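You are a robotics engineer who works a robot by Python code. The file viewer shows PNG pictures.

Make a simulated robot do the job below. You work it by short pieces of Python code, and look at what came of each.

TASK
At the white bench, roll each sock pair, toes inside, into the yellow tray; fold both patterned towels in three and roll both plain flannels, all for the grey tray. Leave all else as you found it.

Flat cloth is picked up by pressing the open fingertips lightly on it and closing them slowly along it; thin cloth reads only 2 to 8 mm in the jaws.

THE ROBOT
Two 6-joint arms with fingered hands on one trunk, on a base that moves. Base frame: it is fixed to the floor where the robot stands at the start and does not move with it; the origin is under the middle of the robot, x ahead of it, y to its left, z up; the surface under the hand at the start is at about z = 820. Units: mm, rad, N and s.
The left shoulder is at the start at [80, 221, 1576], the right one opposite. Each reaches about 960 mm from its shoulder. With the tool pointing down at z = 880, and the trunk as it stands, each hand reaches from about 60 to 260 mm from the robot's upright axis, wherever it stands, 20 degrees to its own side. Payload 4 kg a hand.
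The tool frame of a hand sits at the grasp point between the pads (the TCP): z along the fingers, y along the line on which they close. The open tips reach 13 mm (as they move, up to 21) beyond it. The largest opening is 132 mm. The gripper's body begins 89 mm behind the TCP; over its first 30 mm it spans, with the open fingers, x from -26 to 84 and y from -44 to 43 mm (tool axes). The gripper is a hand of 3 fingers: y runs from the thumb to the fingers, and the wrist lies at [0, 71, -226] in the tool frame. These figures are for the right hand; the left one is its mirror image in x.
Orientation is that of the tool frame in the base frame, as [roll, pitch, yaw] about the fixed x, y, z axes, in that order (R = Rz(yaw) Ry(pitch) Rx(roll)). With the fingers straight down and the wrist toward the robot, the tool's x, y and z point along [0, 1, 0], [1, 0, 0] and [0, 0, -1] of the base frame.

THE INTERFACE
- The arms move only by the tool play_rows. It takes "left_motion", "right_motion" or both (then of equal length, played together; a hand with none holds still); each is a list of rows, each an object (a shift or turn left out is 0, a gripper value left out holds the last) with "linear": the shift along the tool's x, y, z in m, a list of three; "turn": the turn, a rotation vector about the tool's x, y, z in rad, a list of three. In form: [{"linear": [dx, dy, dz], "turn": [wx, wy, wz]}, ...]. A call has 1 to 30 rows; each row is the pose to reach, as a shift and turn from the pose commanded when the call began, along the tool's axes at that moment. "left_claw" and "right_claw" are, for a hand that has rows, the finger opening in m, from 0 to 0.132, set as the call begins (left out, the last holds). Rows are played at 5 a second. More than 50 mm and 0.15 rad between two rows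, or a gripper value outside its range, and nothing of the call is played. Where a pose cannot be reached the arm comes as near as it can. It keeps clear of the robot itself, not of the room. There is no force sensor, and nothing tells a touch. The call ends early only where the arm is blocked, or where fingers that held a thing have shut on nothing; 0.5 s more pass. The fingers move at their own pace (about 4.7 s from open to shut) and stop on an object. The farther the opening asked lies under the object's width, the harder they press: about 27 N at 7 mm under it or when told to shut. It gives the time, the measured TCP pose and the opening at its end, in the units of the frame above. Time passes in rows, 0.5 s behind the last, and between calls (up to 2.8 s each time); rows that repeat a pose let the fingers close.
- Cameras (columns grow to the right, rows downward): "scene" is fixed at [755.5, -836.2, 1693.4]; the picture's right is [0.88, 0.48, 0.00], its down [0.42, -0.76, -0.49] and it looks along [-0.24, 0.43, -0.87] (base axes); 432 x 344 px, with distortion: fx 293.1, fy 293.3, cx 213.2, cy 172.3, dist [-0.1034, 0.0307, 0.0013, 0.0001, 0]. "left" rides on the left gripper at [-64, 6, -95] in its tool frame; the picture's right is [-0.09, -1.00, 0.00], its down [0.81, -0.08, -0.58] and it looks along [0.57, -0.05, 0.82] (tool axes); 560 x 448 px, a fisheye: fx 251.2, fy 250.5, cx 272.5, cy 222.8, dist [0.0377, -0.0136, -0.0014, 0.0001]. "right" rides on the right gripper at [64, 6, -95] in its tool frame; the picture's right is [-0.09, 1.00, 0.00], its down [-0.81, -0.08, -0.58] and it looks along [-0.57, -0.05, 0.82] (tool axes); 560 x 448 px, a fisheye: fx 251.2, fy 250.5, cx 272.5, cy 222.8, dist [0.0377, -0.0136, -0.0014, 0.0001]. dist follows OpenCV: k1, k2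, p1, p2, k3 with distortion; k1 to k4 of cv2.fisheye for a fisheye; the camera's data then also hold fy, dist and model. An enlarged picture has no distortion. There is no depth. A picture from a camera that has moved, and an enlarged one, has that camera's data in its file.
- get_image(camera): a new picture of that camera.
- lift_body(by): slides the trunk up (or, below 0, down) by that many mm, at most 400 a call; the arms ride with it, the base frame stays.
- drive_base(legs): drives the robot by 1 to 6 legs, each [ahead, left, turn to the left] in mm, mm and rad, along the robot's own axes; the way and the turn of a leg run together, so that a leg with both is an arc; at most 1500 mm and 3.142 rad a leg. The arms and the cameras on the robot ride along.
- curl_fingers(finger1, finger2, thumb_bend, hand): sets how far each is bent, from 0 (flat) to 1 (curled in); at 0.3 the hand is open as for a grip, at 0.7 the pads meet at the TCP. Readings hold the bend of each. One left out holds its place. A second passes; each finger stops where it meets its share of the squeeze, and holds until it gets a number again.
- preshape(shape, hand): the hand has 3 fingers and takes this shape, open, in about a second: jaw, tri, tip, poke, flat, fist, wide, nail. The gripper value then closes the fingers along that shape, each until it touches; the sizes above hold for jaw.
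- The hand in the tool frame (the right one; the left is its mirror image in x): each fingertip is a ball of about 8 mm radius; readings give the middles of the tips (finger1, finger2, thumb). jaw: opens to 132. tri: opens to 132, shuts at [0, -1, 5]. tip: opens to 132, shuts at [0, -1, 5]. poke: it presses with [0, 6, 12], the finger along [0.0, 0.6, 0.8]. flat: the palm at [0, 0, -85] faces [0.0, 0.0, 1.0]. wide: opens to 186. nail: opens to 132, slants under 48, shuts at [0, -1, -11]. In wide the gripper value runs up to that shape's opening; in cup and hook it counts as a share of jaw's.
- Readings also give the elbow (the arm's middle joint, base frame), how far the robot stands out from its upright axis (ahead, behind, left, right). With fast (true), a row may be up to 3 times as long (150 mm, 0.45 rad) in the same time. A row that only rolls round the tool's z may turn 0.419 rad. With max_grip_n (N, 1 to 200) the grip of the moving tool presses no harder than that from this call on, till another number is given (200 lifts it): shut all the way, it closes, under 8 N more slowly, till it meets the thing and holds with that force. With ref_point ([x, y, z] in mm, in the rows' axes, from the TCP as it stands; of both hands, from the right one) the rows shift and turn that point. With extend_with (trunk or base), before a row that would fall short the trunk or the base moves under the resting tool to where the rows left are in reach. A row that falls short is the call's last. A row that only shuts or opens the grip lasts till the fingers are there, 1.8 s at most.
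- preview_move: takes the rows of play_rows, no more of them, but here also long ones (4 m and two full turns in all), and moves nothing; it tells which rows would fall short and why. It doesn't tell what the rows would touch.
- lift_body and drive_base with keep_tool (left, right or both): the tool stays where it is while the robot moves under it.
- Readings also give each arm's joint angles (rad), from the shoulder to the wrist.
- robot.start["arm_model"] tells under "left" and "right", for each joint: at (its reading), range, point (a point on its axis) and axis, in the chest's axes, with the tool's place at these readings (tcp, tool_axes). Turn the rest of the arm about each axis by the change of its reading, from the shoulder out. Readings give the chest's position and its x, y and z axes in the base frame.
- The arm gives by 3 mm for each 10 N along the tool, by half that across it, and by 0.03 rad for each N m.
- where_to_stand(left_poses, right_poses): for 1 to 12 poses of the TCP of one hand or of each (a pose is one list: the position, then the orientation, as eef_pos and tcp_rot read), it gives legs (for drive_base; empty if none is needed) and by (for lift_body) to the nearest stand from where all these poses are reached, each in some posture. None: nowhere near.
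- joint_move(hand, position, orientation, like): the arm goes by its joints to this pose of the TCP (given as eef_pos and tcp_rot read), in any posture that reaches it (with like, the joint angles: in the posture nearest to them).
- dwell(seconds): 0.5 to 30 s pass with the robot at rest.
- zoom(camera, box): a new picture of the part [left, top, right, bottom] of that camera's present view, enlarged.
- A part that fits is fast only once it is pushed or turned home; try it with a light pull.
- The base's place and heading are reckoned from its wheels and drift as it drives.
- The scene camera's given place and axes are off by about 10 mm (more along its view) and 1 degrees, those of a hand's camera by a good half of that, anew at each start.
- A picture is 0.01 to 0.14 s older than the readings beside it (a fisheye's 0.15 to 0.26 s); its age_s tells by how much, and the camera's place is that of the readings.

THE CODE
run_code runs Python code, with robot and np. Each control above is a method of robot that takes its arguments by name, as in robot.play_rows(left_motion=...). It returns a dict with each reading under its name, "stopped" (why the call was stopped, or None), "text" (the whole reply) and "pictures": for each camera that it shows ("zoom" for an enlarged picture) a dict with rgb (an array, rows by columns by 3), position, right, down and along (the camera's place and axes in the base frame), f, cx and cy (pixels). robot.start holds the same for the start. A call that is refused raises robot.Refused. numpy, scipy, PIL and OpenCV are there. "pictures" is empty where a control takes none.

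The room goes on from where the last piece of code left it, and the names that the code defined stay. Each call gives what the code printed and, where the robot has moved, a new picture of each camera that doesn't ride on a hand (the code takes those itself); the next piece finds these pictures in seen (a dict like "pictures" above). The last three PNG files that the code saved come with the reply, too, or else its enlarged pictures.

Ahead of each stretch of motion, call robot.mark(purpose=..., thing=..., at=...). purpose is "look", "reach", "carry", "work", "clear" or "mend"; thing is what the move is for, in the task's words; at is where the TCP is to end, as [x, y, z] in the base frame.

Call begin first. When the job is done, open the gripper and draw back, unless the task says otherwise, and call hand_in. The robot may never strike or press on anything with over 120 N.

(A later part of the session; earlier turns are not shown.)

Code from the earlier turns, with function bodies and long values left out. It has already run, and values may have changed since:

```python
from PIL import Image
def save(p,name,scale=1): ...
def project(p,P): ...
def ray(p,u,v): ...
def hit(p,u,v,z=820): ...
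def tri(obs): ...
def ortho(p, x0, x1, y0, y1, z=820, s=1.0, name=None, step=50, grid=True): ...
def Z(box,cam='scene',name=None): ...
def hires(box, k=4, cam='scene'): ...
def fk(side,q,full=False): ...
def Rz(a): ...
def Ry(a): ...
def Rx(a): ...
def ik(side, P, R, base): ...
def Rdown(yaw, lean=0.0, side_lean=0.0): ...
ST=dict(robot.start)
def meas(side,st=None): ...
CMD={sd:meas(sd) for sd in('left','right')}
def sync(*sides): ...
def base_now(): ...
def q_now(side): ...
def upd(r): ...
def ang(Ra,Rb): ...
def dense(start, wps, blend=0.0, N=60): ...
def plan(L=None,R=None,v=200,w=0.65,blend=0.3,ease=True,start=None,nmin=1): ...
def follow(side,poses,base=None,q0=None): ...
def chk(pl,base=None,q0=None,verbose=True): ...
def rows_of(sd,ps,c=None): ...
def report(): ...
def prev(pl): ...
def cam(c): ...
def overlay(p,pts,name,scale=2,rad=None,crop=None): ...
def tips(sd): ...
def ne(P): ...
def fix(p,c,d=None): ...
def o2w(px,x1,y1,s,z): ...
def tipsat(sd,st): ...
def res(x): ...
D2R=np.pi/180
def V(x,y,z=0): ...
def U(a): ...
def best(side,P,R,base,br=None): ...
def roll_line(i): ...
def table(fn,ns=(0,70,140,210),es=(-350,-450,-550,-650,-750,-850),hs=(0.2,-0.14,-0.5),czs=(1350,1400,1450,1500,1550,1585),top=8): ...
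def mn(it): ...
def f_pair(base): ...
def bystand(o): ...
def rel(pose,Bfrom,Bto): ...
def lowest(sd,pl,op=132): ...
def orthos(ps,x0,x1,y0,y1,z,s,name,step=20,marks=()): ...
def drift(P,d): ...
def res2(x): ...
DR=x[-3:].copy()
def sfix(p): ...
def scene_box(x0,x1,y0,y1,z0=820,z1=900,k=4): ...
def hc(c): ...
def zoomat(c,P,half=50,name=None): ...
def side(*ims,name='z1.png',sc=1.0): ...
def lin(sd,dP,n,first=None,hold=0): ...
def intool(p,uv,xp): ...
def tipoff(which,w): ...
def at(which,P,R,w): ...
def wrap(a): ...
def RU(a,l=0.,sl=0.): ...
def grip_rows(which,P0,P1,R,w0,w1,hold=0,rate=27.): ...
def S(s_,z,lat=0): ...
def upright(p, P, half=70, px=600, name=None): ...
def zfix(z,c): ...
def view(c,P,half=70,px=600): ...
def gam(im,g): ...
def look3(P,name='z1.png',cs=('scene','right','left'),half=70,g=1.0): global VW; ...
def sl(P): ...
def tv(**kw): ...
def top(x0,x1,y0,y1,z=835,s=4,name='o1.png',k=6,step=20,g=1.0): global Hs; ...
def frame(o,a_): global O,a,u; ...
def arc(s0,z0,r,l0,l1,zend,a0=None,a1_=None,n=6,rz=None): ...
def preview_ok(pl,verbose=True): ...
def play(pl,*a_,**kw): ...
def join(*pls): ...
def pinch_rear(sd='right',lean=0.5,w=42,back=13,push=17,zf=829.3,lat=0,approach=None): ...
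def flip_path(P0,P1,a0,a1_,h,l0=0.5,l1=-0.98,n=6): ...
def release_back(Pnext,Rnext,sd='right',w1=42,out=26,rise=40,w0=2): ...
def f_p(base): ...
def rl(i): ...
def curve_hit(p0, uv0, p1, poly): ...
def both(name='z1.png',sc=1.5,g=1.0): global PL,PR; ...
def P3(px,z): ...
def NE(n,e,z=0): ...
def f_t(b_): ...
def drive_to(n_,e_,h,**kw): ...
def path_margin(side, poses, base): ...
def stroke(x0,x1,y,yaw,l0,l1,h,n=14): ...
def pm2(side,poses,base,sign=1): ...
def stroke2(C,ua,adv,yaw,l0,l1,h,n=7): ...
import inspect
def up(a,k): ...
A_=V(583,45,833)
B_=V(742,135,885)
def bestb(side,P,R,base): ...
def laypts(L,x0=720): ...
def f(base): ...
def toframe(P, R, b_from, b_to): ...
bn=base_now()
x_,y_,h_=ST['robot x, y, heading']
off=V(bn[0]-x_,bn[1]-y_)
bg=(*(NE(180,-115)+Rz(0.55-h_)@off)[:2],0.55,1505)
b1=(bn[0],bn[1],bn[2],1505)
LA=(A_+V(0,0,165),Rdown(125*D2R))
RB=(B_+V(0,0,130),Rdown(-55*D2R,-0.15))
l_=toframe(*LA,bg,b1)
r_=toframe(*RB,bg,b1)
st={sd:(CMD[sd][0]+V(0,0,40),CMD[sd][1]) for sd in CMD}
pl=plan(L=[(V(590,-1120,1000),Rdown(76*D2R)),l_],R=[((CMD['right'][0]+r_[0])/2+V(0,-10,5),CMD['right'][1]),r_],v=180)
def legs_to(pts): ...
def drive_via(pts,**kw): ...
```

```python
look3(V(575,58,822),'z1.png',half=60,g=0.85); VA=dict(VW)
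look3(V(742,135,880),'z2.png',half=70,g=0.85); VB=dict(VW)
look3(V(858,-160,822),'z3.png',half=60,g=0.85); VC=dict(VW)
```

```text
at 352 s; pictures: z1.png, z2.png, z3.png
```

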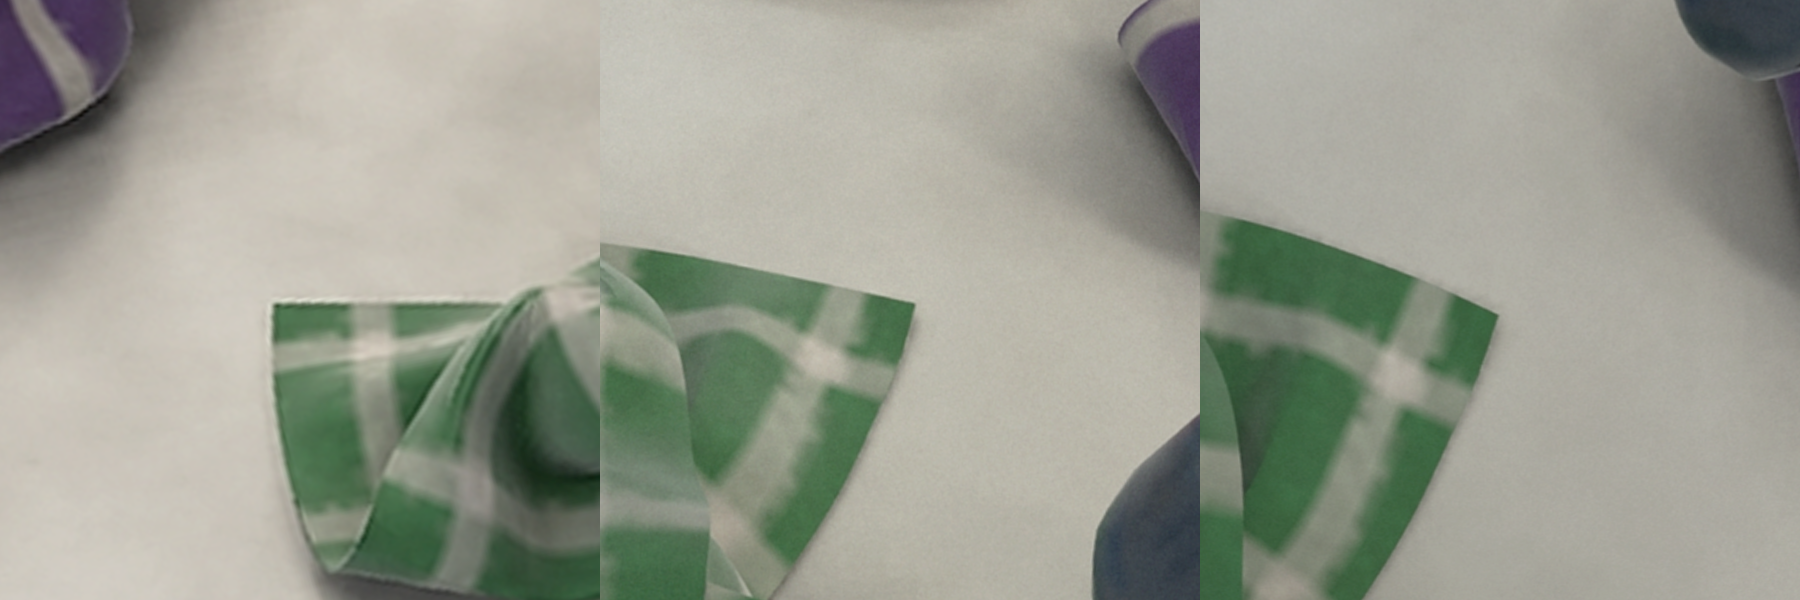

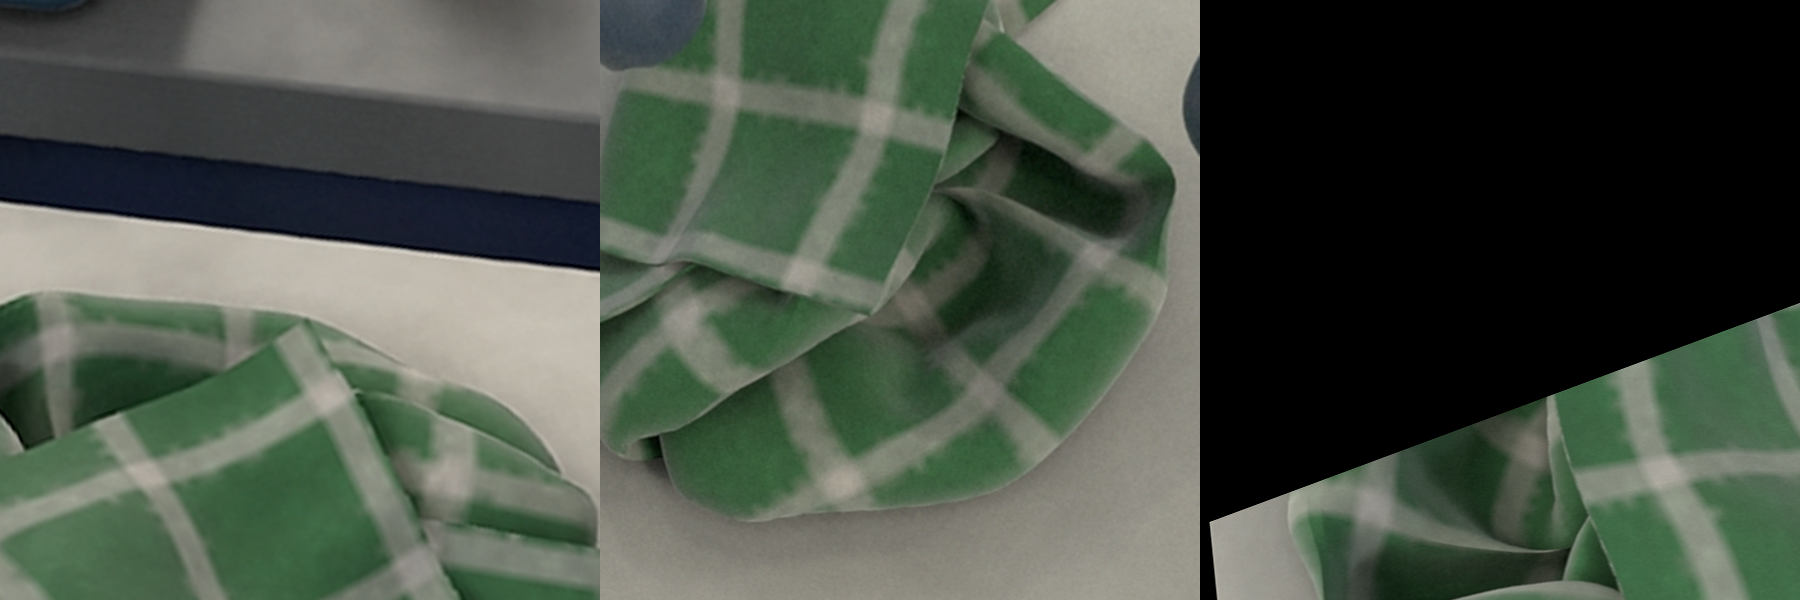

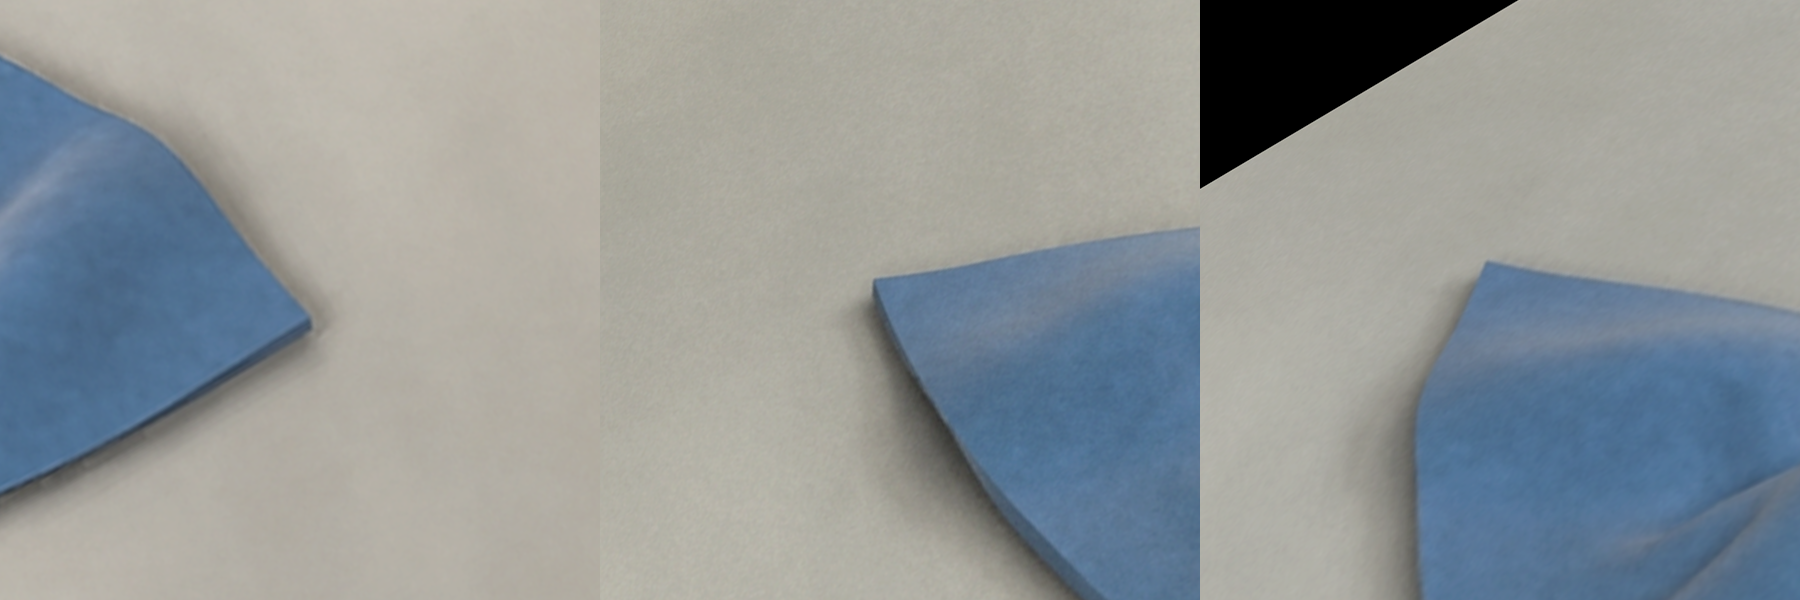

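```python
def cmp(VV,z,**kw):
    for c,uv in kw.items(): print('  ',c,hit(VV[c],uv[0]%600,uv[1],z).round(1))
    hs=[(VV[c],uv[0]%600,uv[1]) for c,uv in kw.items() if c!='scene']
    if len(hs)>1: print('   hands',np.round(tri(hs)[0],1),np.round(tri(hs)[1],1))
    X,e=tri([(VV[c],uv[0]%600,uv[1]) for c,uv in kw.items()]); print('   all',X.round(1),np.round(e,1)); return X
cmp(VA,822.5,scene=(273,303),right=(916,304),left=(1499,315))
cmp(VC,825,scene=(310,316),right=(875,280),left=(1486,262))
cmp(VB,880,scene=(306,319),right=(870,316))
```

```text
scene [570.1  55.4 822.5]
   right [574.7  61.7 822.5]
   left [577.7  59.9 822.5]
   hands [577.6  61.7 825.4] [1.5 1.5]
   all [572.7  59.4 818.4] [3.4 1.  4.2]
   scene [ 859.2 -166.7  825. ]
   right [ 863.3 -161.5  825. ]
   left [ 865.7 -164.5  825. ]
   hands [ 863.5 -161.9  826.1] [1.2 1.2]
   all [ 862.7 -164.1  824. ] [3.6 1.4 2.9]
   scene [743.7 128.  880. ]
   right [749.8 133.8 880. ]
   all [746.3 132.8 875.3] [2.8 2.8]
at 352 s; pictures: none, as the robot has not moved
```

```python
DR[:2]+=np.array([5.5,4.3])
look3(V(742,112,876),'z1.png',cs=('scene','right'),half=55,g=0.8); VB=dict(VW)
I=Image.open('z1.png'); I.resize((1800,900),Image.LANCZOS).save('z1.png')
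p=hc('right'); orthos([zfix(zoomat('right',V(735,100,870),110),'right')],640,860,0,220,z=875,s=4.5,name='o1.png')
```

```text
at 352 s; pictures: z1.png, o1.png
```

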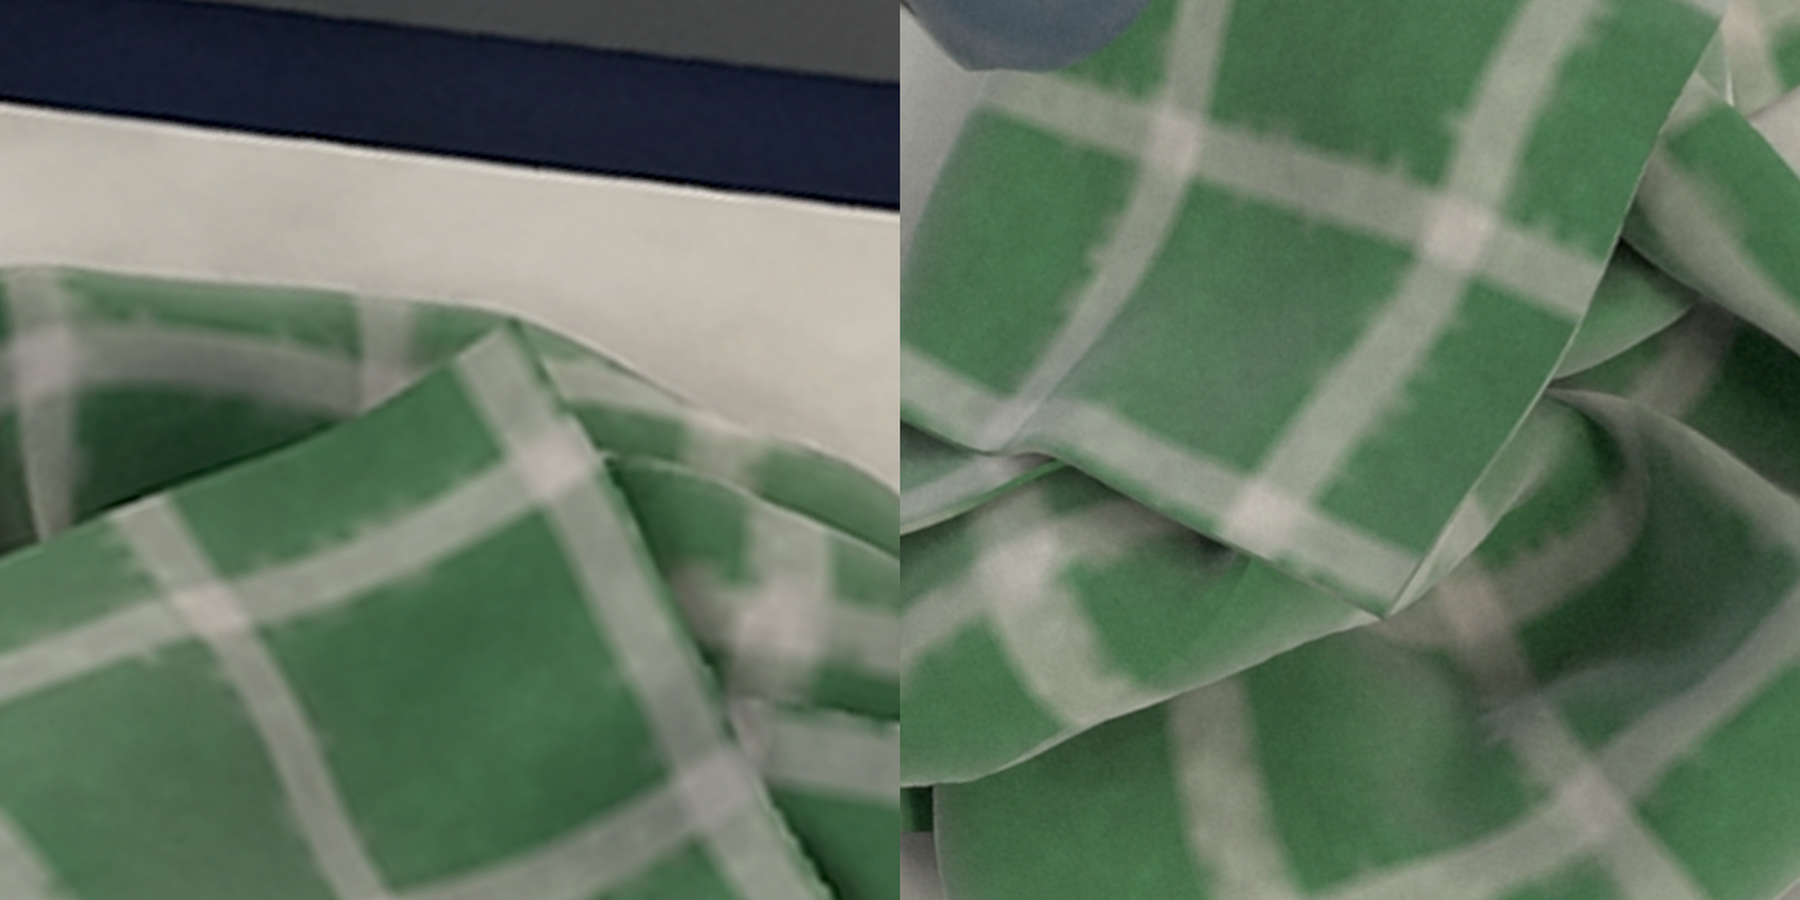

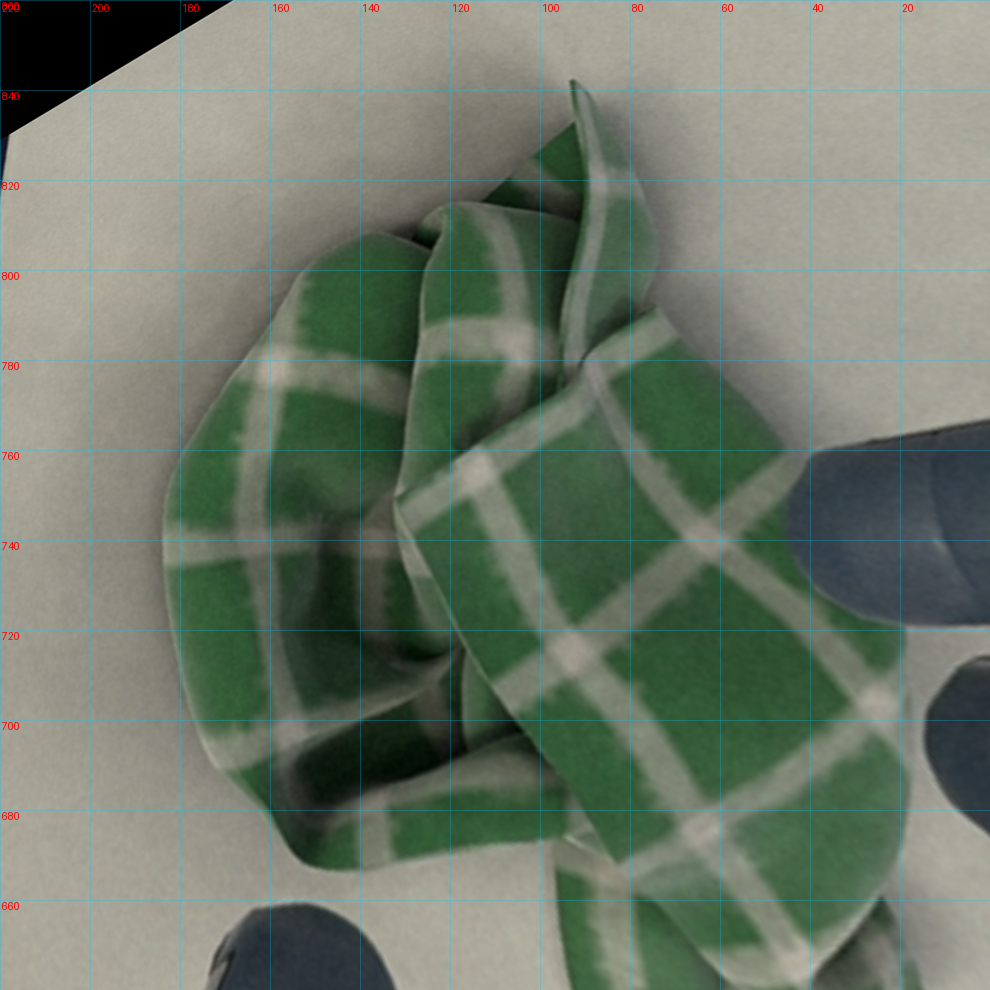

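```python
def t2(s,r,VV=None,k=1.5):
    VV=VV or VW
    X,e=tri([(VV['scene'],s[0]/k,s[1]/k),(VV['right'],r[0]/k-600,r[1]/k)]); return X.round(1),np.round(e,1)
for nm,s,r in(('B',(512,320),(1387,617)),('x7v1',(548,465),(1262,520)),('x6v1',(213,607),(1457,238)),('edge6',(140,503),(1590,295)),('x7v2',(712,790),(1005,420)),('lower cross',(778,625),(1015,562)),('lower ridge line',(795,520),(1115,712)),('outer cross',(740,460),(1275,905))):
    print(nm,t2(s,r))
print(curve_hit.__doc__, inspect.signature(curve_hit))
# lower ridge outline: scene points against the right camera's outline
rc=np.array([(1600,420),(1520,500),(1440,575),(1387,617),(1300,640),(1200,683),(1115,712),(1000,765)])/1.5-[600,0]
for s in((615,455),(680,465),(750,497)):
    bestr=None
    for i in range(len(rc)-1):
        for t in np.linspace(0,1,20):
            q=rc[i]*(1-t)+rc[i+1]*t; X,e=tri([(VW['scene'],s[0]/1.5,s[1]/1.5),(VW['right'],*q)])
            if bestr is None or e[0]<bestr[0]: bestr=(e[0],X)
    print(s,bestr[1].round(1),round(bestr[0],1))
```

```text
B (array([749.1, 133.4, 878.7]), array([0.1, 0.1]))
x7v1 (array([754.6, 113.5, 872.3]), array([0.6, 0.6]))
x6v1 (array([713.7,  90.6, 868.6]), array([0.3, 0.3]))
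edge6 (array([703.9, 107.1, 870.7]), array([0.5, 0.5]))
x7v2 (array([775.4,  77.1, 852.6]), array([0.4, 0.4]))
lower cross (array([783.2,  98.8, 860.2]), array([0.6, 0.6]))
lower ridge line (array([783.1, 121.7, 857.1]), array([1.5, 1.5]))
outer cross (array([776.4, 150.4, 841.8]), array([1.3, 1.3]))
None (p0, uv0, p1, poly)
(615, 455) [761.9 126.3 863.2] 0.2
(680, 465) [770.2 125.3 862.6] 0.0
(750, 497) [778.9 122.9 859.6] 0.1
at 352 s; pictures: none, as the robot has not moved
```

```python
pL=zfix(zoomat('left',V(595,35,830),90),'left')
Ac=V(576.5,60.5,822.5); Bc=V(749.1,133.4,878.7)
RA=Rdown(115*D2R); CA=Ac+U(-68*D2R)*24+U(20*D2R)*15
orthos([pL],540,680,-40,110,z=823,s=6,name='o1.png',marks=[CA+U(115*D2R)*22+U(25*D2R)*12,CA+U(115*D2R)*22-U(25*D2R)*12,CA-U(115*D2R)*22,CA])
b=base_now()
for y in(-75,-60,-45,-30):
    print(y,[(l,round(float(bestb('right',Bc+V(-7,-17,5),Rdown(y*D2R,l),b)),2)) for l in(-0.2,-0.4,-0.6,-0.8)])
print(tips('right'),tips('left'))
```

```text
-75 [(-0.2, 0.74), (-0.4, 0.64), (-0.6, 0.34), (-0.8, -1.0)]
-60 [(-0.2, 0.63), (-0.4, 0.65), (-0.6, 0.52), (-0.8, -1.0)]
-45 [(-0.2, 0.51), (-0.4, 0.56), (-0.6, 0.61), (-0.8, 0.5)]
-30 [(-0.2, 0.41), (-0.4, 0.47), (-0.6, 0.54), (-0.8, 0.62)]
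[[ 770.22929559  125.84022684 1014.80943623]
 [ 750.02306674  111.80611614 1014.85474004]
 [ 722.90611784  173.63719415 1006.53134688]] [[576.11074299  87.13287548 994.04139097]
 [557.13222553  73.25538653 993.93567747]
 [598.31811364  32.87576898 994.41432917]]
at 352 s; pictures: o1.png
```

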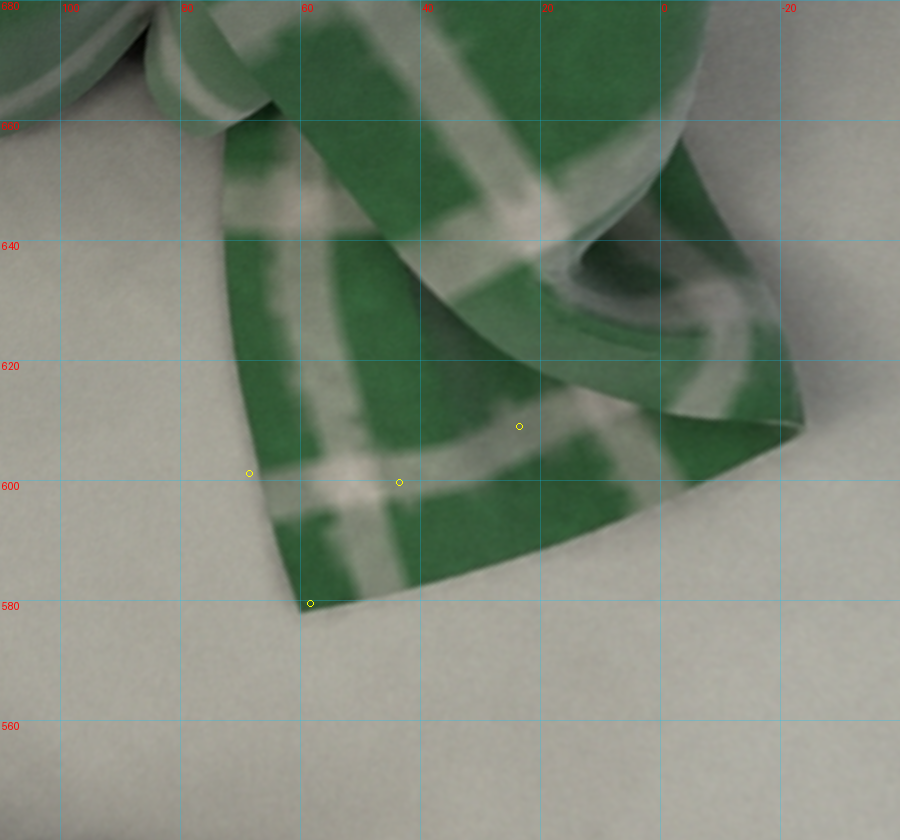

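```python
RA=Rdown(103*D2R); CA=V(595.5,39.5,833.3)
RBp=Rdown(-58*D2R,-0.6); E=V(735.3,125.4,875.5); uo=U(122*D2R)
T0=E+uo*14+V(0,0,-6.5); T1=E-uo*10+V(0,0,-2)
robot.mark(purpose='reach',thing='green checked towel, two corners of one edge',at=[float(v) for v in CA])
pl=plan(L=[(CA+V(-4,2,45),RA),(CA,RA)],R=[at('t',T0+uo*8+V(0,0,35),RBp,32),at('t',T0,RBp,32)],v=150)
chk(pl); play(pl,lc=30,rc=32)
print(tips('right').round(1),tips('left').round(1))
both(g=0.8); look3(Bc+V(-8,-10,0),'z2.png',cs=('scene','right'),half=55,g=0.8)
```

```text
left rows 9 min margin 0.51 at 0 [-0.53  0.15  1.76  0.57 -1.5   2.23] end [-0.55  0.26  1.14  0.71 -1.29  1.64] max dq 0.11 elbow zmin 1140
right rows 9 min margin 0.31 at 0 [-0.2   0.54  1.26  0.53 -1.7   1.82] end [-0.35  0.61  0.75  0.09 -1.33  1.89] max dq 0.11 elbow zmin 1203
right hand would fall short: row 6, 7 (row 6: the arm would meet the other arm; short by 17.0 mm and 0.07 rad; no clear posture reaches the last pose from here; it does with the base 71.0 mm ahead and 71.0 to the left and the trunk moved by -150.0; it does with the tool turned by [0.436, 0.279, 0.0] rad about the base axes; with extend_with the robot looks for a place from which the rows are in reach)
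left fingertips at the last pose, as now bent (base frame): [[601.0, 69.0, 829.0], [578.0, 63.0, 829.0], [602.0, 11.0, 829.0]]
right fingertips at the last pose, as now bent (base frame): [[764.0, 102.0, 901.0], [743.0, 90.0, 900.0], [724.0, 143.0, 864.0]]
Traceback (most recent call last):
  File "code107", line 6, in <module>
    chk(pl); play(pl,lc=30,rc=32)
             ~~~~^^^^^^^^^^^^^^^^
  File "code47", line 11, in play
    if not preview_ok(pl): raise RuntimeError('preview')
                           ^^^^^^^^^^^^^^^^^^^^^^^^^^^^^
RuntimeError: preview
at 352 s; pictures: scene
```

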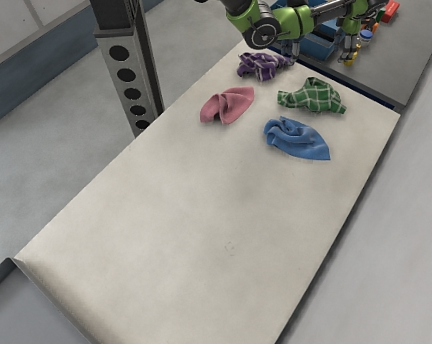

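```python
for y,l in((-58,-0.5),(-58,-0.42),(-58,-0.35),(-75,-0.5),(-75,-0.42),(-40,-0.5)):
    R_=Rdown(y*D2R,l)
    p1=plan(L=[(CA+V(-4,2,45),RA),(CA,RA)],R=[at('t',T0+uo*8+V(0,0,35),R_,32),at('t',T0,R_,32)],v=150)
    p2=join(p1,{'left':[(CA,RA)],'right':[at('t',T1,R_,0)]})
    print(y,l,preview_ok(p2,verbose=False))
for sl_ in(0.1,0.2,0.3):
    R_=Rdown(-58*D2R,-0.6); Rl=Rdown(103*D2R,0,sl_)
    p1=plan(L=[(CA+V(-4,2,45),Rl),(CA,Rl)],R=[at('t',T0+uo*8+V(0,0,35),R_,32),at('t',T0,R_,32)],v=150)
    print('left side',sl_,preview_ok(p1,verbose=False))
for sl_ in(0.15,0.3):
    R_=Rdown(-58*D2R,-0.6,sl_)
    p1=plan(L=[(CA+V(-4,2,45),RA),(CA,RA)],R=[at('t',T0+uo*8+V(0,0,35),R_,32),at('t',T0,R_,32)],v=150)
    print('right side',sl_,R_[:,2].round(2),preview_ok(p1,verbose=False),chk(p1,verbose=False)['right'][0])
```

```text
-58 -0.5 True
-58 -0.42 True
-58 -0.35 True
-75 -0.5 True
-75 -0.42 True
-40 -0.5 True
left side 0.1 True
left side 0.2 True
left side 0.3 True
right side 0.15 [ 0.17 -0.55 -0.82] True -9.0
right side 0.3 [ 0.04 -0.61 -0.79] False -9.0
at 352 s; pictures: scene
```

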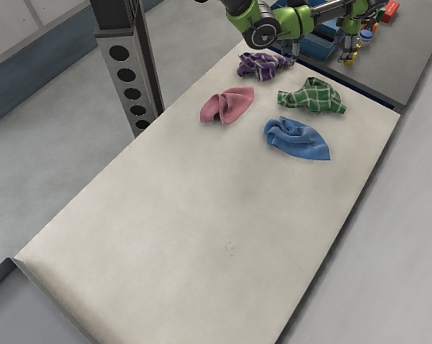

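```python
RBp=Rdown(-60*D2R,-0.48)
pl=plan(L=[(CA+V(-4,2,45),RA),(CA,RA)],R=[at('t',T0+uo*8+V(0,0,35),RBp,34),at('t',T0,RBp,34)],v=150)
play(pl,lc=30,rc=34)
print(tips('right').round(1),tips('left').round(1))
both(g=0.8); look3(Bc+V(-8,-10,0),'z2.png',cs=('scene','right'),half=55,g=0.8)
```

```text
left [596.5  38.7 835.8] err [ 1.  -0.8  2.5] 0.004 w 29.3 q [-0.55  0.26  1.16  0.7  -1.3   1.65] |  right [737.7 118.7 885. ] err [-0.5 -0.8  0.2] 0.003 w 32.9 q [-0.3   0.56  0.86  0.21 -1.35  1.86] | t 355.0
[[760.4 102.8 891.7]
 [738.8  91.5 891.8]
 [727.5 137.5 869.9]] [[603.5  63.7 830.2]
 [578.6  58.5 830.8]
 [602.   15.3 832.5]]
at 355 s; pictures: scene, z1.png, z2.png
```

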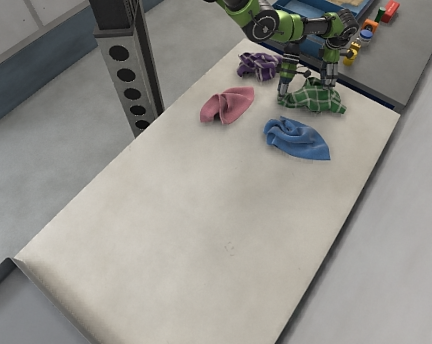

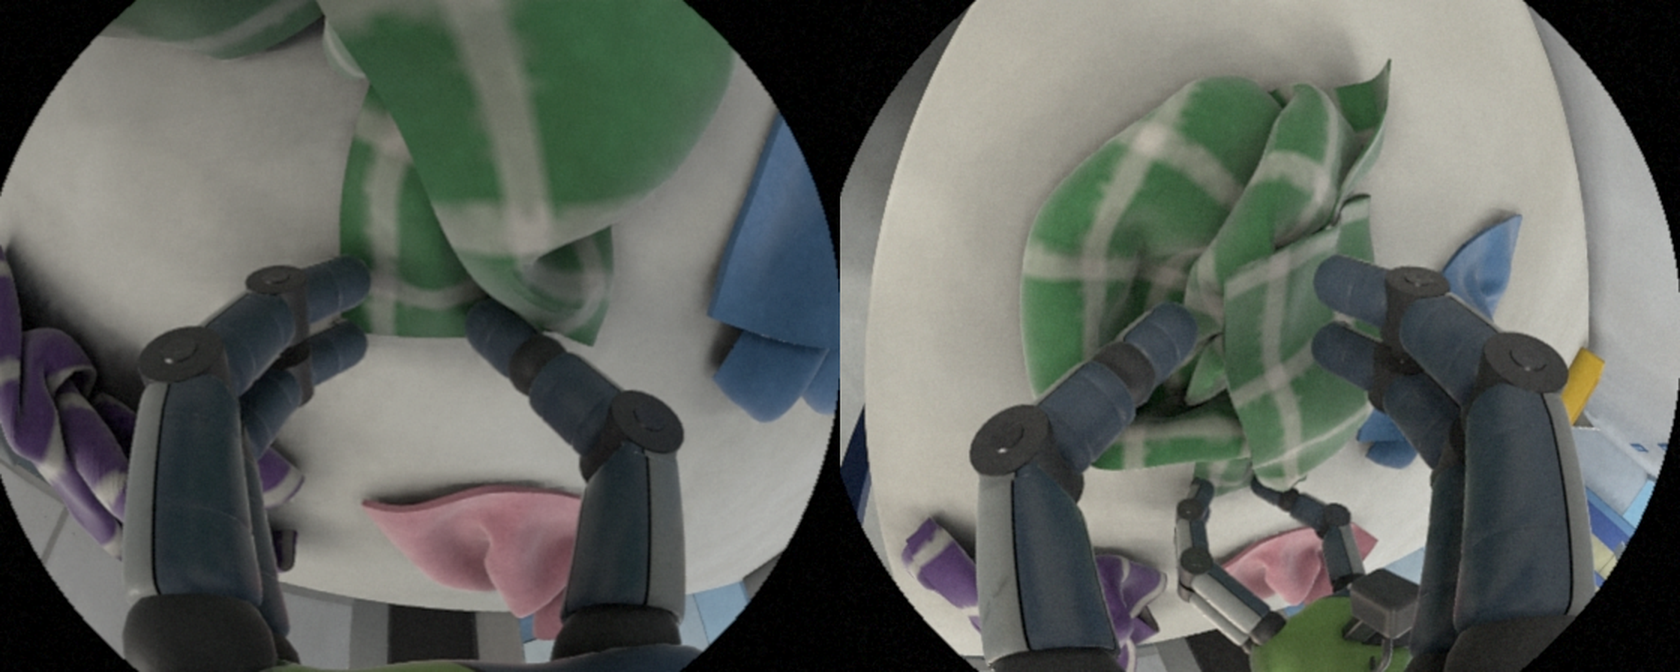

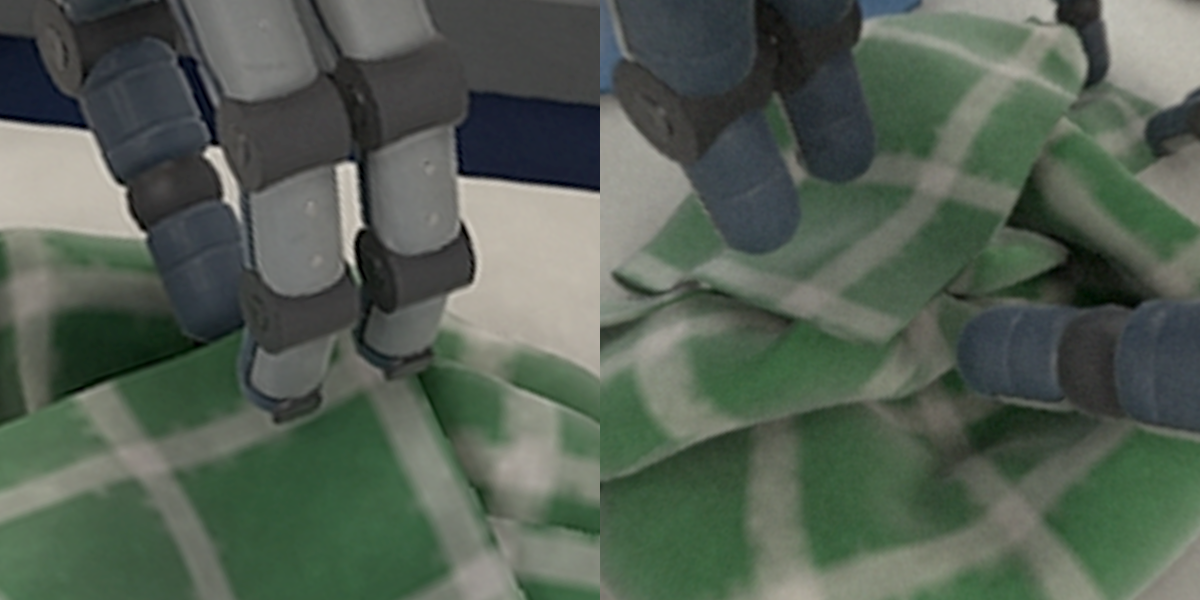

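```python
robot.mark(purpose='work',thing='green checked towel: pinch the two corners',at=[float(v) for v in CA])
rows=grip_rows('t',T0,T1+V(0,0,-0.5),RBp,33,0,hold=2)
pl={'right':rows,'left':[(CA,RA)]*len(rows)}
play(pl,lc=0,rc=0)
both(g=0.8); a1=view('right',Bc+V(-8,-12,0),45); a2=view('left',CA,45); side(gam(a1['rgb'],0.8),gam(a2['rgb'],0.8),name='z2.png')
```

```text
left [597.2  38.1 835.3] err [ 1.7 -1.4  2. ] 0.004 w 0.0 q [-0.55  0.26  1.16  0.7  -1.3   1.65] |  right [743.3 110.8 881.2] err [-0.  -1.4  0.3] 0.004 w 0.0 q [-0.29  0.56  0.86  0.21 -1.35  1.84] | t 357.1
at 357 s; pictures: scene, z1.png, z2.png
```

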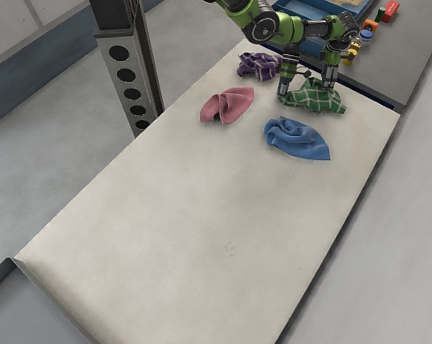

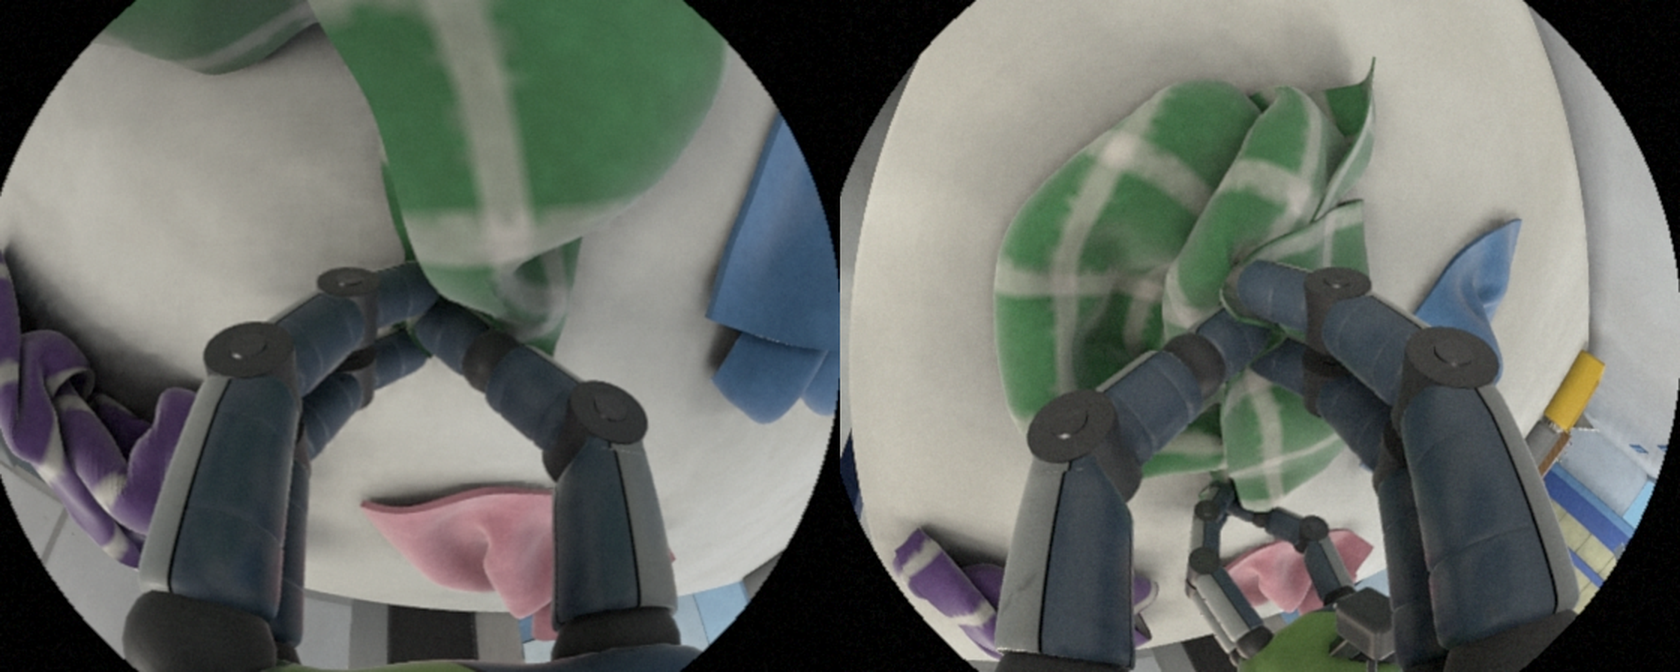

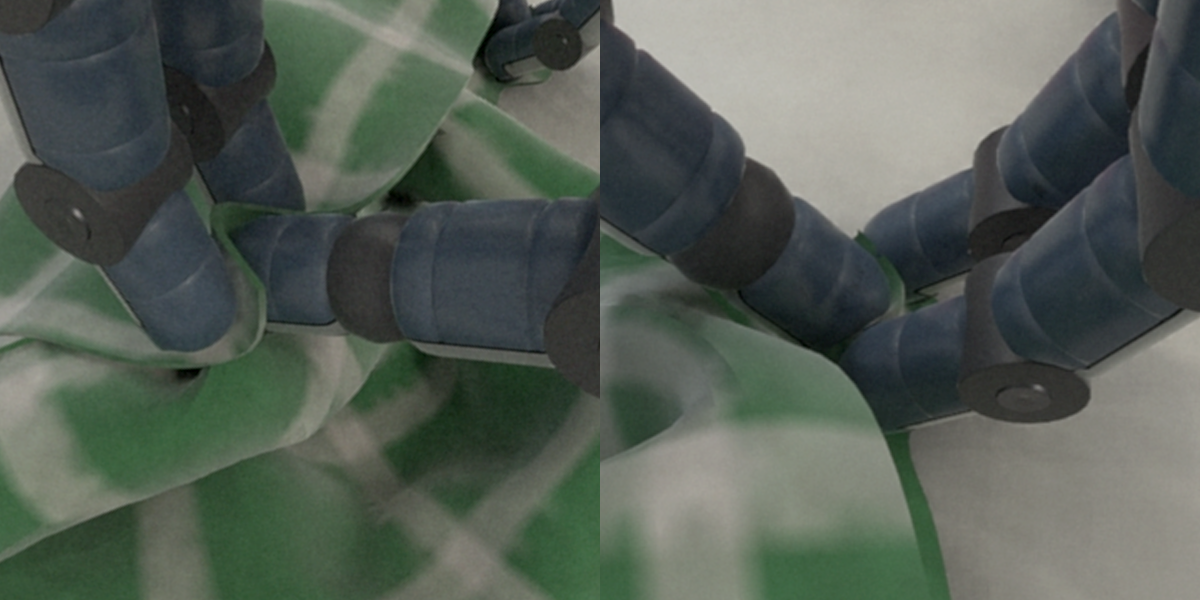

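```python
def RB_(x,y,z,b=None):
    x_,y_,h_=ST['robot x, y, heading'] if b is None else b[:3]; return V(x_,y_,z)+Rz(h_)@V(x,y)
def RR(yaw,lean=0,side_lean=0,b=None):
    h_=ST['robot x, y, heading'][2] if b is None else b[2]; return Rdown(yaw*D2R+h_,lean,side_lean)
def rel(P):
    x_,y_,h_=ST['robot x, y, heading']; return Rz(-h_)@(np.array(P)-V(x_,y_))
print(rel(CMD['left'][0]),rel(CMD['right'][0]))
bn=base_now(); bu=(*bn[:3],bn[3]+75)
st={sd:(CMD[sd][0]+V(0,0,75),CMD[sd][1]) for sd in CMD}
WL=[(RB_(460,-10,1060),RR(85,0.1)),(RB_(510,30,1280),RR(105,0.7))]
WR=[(RB_(645,-95,1085),RR(-105,-0.1)),(RB_(650,-165,1280),RR(-125,0.6))]
pl=plan(L=WL,R=WR,start=st,v=200); chk(pl,base=bu)
print([round(np.linalg.norm(a[0]-b[0])) for a,b in zip(pl['left'],pl['right'])])
```

```text
[456.86054212 -84.87051932 833.3       ] [620.98625724 -99.02099912 880.91660014]
Traceback (most recent call last):
  File "code111", line 12, in <module>
    pl=plan(L=WL,R=WR,start=st,v=200); chk(pl,base=bu)
                                       ~~~^^^^^^^^^^^^
  File "code8", line 72, in chk
    Qs,Ms,Es=follow(sd,ps,base,None if q0 is None else q0[sd]); i=Ms.argmin()
             ~~~~~~^^^^^^^^^^^^^^^^^^^^^^^^^^^^^^^^^^^^^^^^^^^
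  File "code8", line 58, in follow
    sol=ik(side,P,R,base)
  File "code7", line 13, in ik
    Sh=np.array([76,223 if s_>0 else -218.5,0]); W=Pl+Rl@WR-Sh; out=[]
                                                      ~~^~~
ValueError: setting an array element with a sequence. The requested array has an inhomogeneous shape after 3 dimensions. The detected shape was (2, 2, 3) + inhomogeneous part.
at 357 s; pictures: none, as the robot has not moved
```

```python
import types
WR=V(0,71,-226)
for sd in('left','right'):
    print(sd,q_now(sd).round(3),[(q.round(3)) for q,m,e in ik(sd,*meas(sd),base_now()) if q[4]<0 and q[5]>0])
def gnames(co):
    s=set(co.co_names)
    for c in co.co_consts:
        if isinstance(c,types.CodeType): s|=gnames(c)
    return s
G=globals(); used={}
for k,v in list(G.items()):
    if isinstance(v,types.FunctionType) and v.__globals__ is G:
        for n_ in gnames(v.__code__):
            if n_ in G and not isinstance(G[n_],(types.FunctionType,types.ModuleType,type)): used.setdefault(n_,[]).append(k)
print({k:v[:3] for k,v in used.items()})
print(sorted(k for k,v in G.items() if isinstance(v,types.FunctionType)))
```

```text
left [-0.548  0.258  1.159  0.705 -1.3    1.649] [array([-0.547,  0.266,  1.143,  0.706, -1.297,  1.646])]
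right [-0.29   0.557  0.857  0.211 -1.351  1.84 ] [array([-0.285,  0.566,  0.835,  0.212, -1.343,  1.833])]
{'robot': ['Z', 'prev', 'cam'], 'T': ['fk', 'ik', 'ang'], 'AM': ['fk'], 'A1': ['ik', 'follow'], 'LIM': ['ik', 'follow'], 'L2': ['ik'], 'WR': ['ik'], 'L1': ['ik'], 'A2': ['ik', 'follow'], 'R00': ['ik'], 'ST': ['meas', 'base_now', 'q_now'], 'CMD': ['sync', 'plan', 'rows_of'], 'JI': ['q_now'], 'TIPLOG': ['upd'], 'r_': ['plan', 'res', 'res2'], 'nb': ['ne', 'table', 'NE'], 'eb': ['ne', 'table', 'NE'], 'CAL': ['fix'], 'OBS': ['res'], 'FIXO': ['res'], 'keys': ['res', 'res2'], 'toe': ['roll_line', 'f_pair', 'f_p'], 'cuff': ['roll_line', 'f_pair', 'f_p'], 'a1': ['roll_line', 'f_pair', 'f_p'], 'a2': ['roll_line'], 'D2R': ['f_pair', 'RR', 'f_p'], 'PIV': ['drift'], 'OB2': ['res2'], 'DR': ['sfix'], 'S0': ['scene_box', 'zoomat'], 'PL': ['both'], 'PR': ['both'], 'a': ['arc', 'S', 'sl'], 'O': ['S', 'sl', 'frame'], 'u': ['S', 'sl', 'frame'], 'VW': ['look3', 'tv', 't2'], 'Hs': ['top'], 'LAST': ['_play'], 'Rc': ['P3'], 'HB': ['f_t'], 'A_': ['f'], 'B_': ['f']}
['NE', 'P3', 'RB_', 'RR', 'RU', 'Rdown', 'Rx', 'Ry', 'Rz', 'S', 'U', 'V', 'Z', '_play', 'ang', 'arc', 'at', 'base_now', 'best', 'bestb', 'both', 'bystand', 'cam', 'chk', 'cmp', 'curve_hit', 'dense', 'drift', 'drive_to', 'drive_via', 'f', 'f_p', 'f_pair', 'f_t', 'fix', 'fk', 'flip_path', 'follow', 'frame', 'gam', 'gnames', 'grip_rows', 'hc', 'hires', 'hit', 'ik', 'intool', 'join', 'laypts', 'least_squares', 'legs_to', 'lin', 'look3', 'lowest', 'meas', 'mn', 'ne', 'o2w', 'ortho', 'orthos', 'overlay', 'path_margin', 'pinch_rear', 'plan', 'play', 'pm2', 'prev', 'preview_ok', 'project', 'q_now', 'ray', 'rel', 'release_back', 'report', 'res', 'res2', 'rl', 'roll_line', 'rows_of', 'save', 'scene_box', 'sfix', 'side', 'sl', 'stroke', 'stroke2',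 'sync', 't2', 'table', 'tipoff', 'tips', 'tipsat', 'toframe', 'top', 'tri', 'tv', 'up', 'upd', 'upright', 'view', 'wrap', 'zfix', 'zoomat']
at 357 s; pictures: none, as the robot has not moved
```

```python
wl=[(RB_(460,-30,1060),RR(85,0.1)),(RB_(510,30,1280),RR(105,0.7))]
wr=[(RB_(640,-115,1085),RR(-105,-0.1)),(RB_(650,-165,1280),RR(-125,0.6))]
pl=plan(L=wl,R=wr,start=st,v=200); chk(pl,base=bu)
print([round(np.linalg.norm(a_[0]-b_[0])) for a_,b_ in zip(pl['left'],pl['right'])], wl[-1][0].round(), wr[-1][0].round())
```

```text
left rows 13 min margin 0.42 at 6 [-0.29  0.1   1.89  0.89 -1.59  2.06] end [-0.    0.15  2.13  1.27 -1.49  2.31] max dq 0.15 elbow zmin 1211
right rows 13 min margin 0.41 at 6 [-0.02  0.45  1.51  0.7  -1.6   2.08] end [ 0.21  0.39  1.83  1.11 -1.44  2.31] max dq 0.13 elbow zmin 1248
[172, 175, 180, 187, 194, 200, 205, 209, 216, 224, 232, 238, 240] [ 582.  165. 1280.] [ 802.   71. 1280.]
at 357 s; pictures: none, as the robot has not moved
```

```python
robot.mark(purpose='work',thing='green checked towel: lift it by two corners so it hangs open',at=[float(v) for v in wl[-1][0]])
r=upd(robot.lift_body(by=75)); sync(); print(r['stopped'],base_now())
pl=plan(L=wl,R=wr,v=200); play(pl)
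both(g=0.8)
def sview(x0,x1,y0,y1,z0,z1,k=3,name='z2.png',g=0.9,sc=1.0):
    global SV
    SV=scene_box(x0,x1,y0,y1,z0,z1,k=k); Image.fromarray(up(gam(SV['rgb'],g),sc)).save(name); print(SV['rgb'].shape)
sview(480,900,-100,300,820,1300,k=4)
```

```text
None (163.4, -120.7, 0.543, 1580.1)
  left [ 580.8  165.3 1280.6] err [-0.8 -0.   0.6] 0.009 w 0.0 q [ 0.    0.14  2.14  1.28 -1.49  2.31] |  right [ 801.1   70.8 1280.3] err [-1.2  0.1  0.3] 0.004 w 0.0 q [ 0.21  0.38  1.85  1.11 -1.44  2.32] | t 361.9
(665, 848, 3)
at 364 s; pictures: scene, z1.png, z2.png
```

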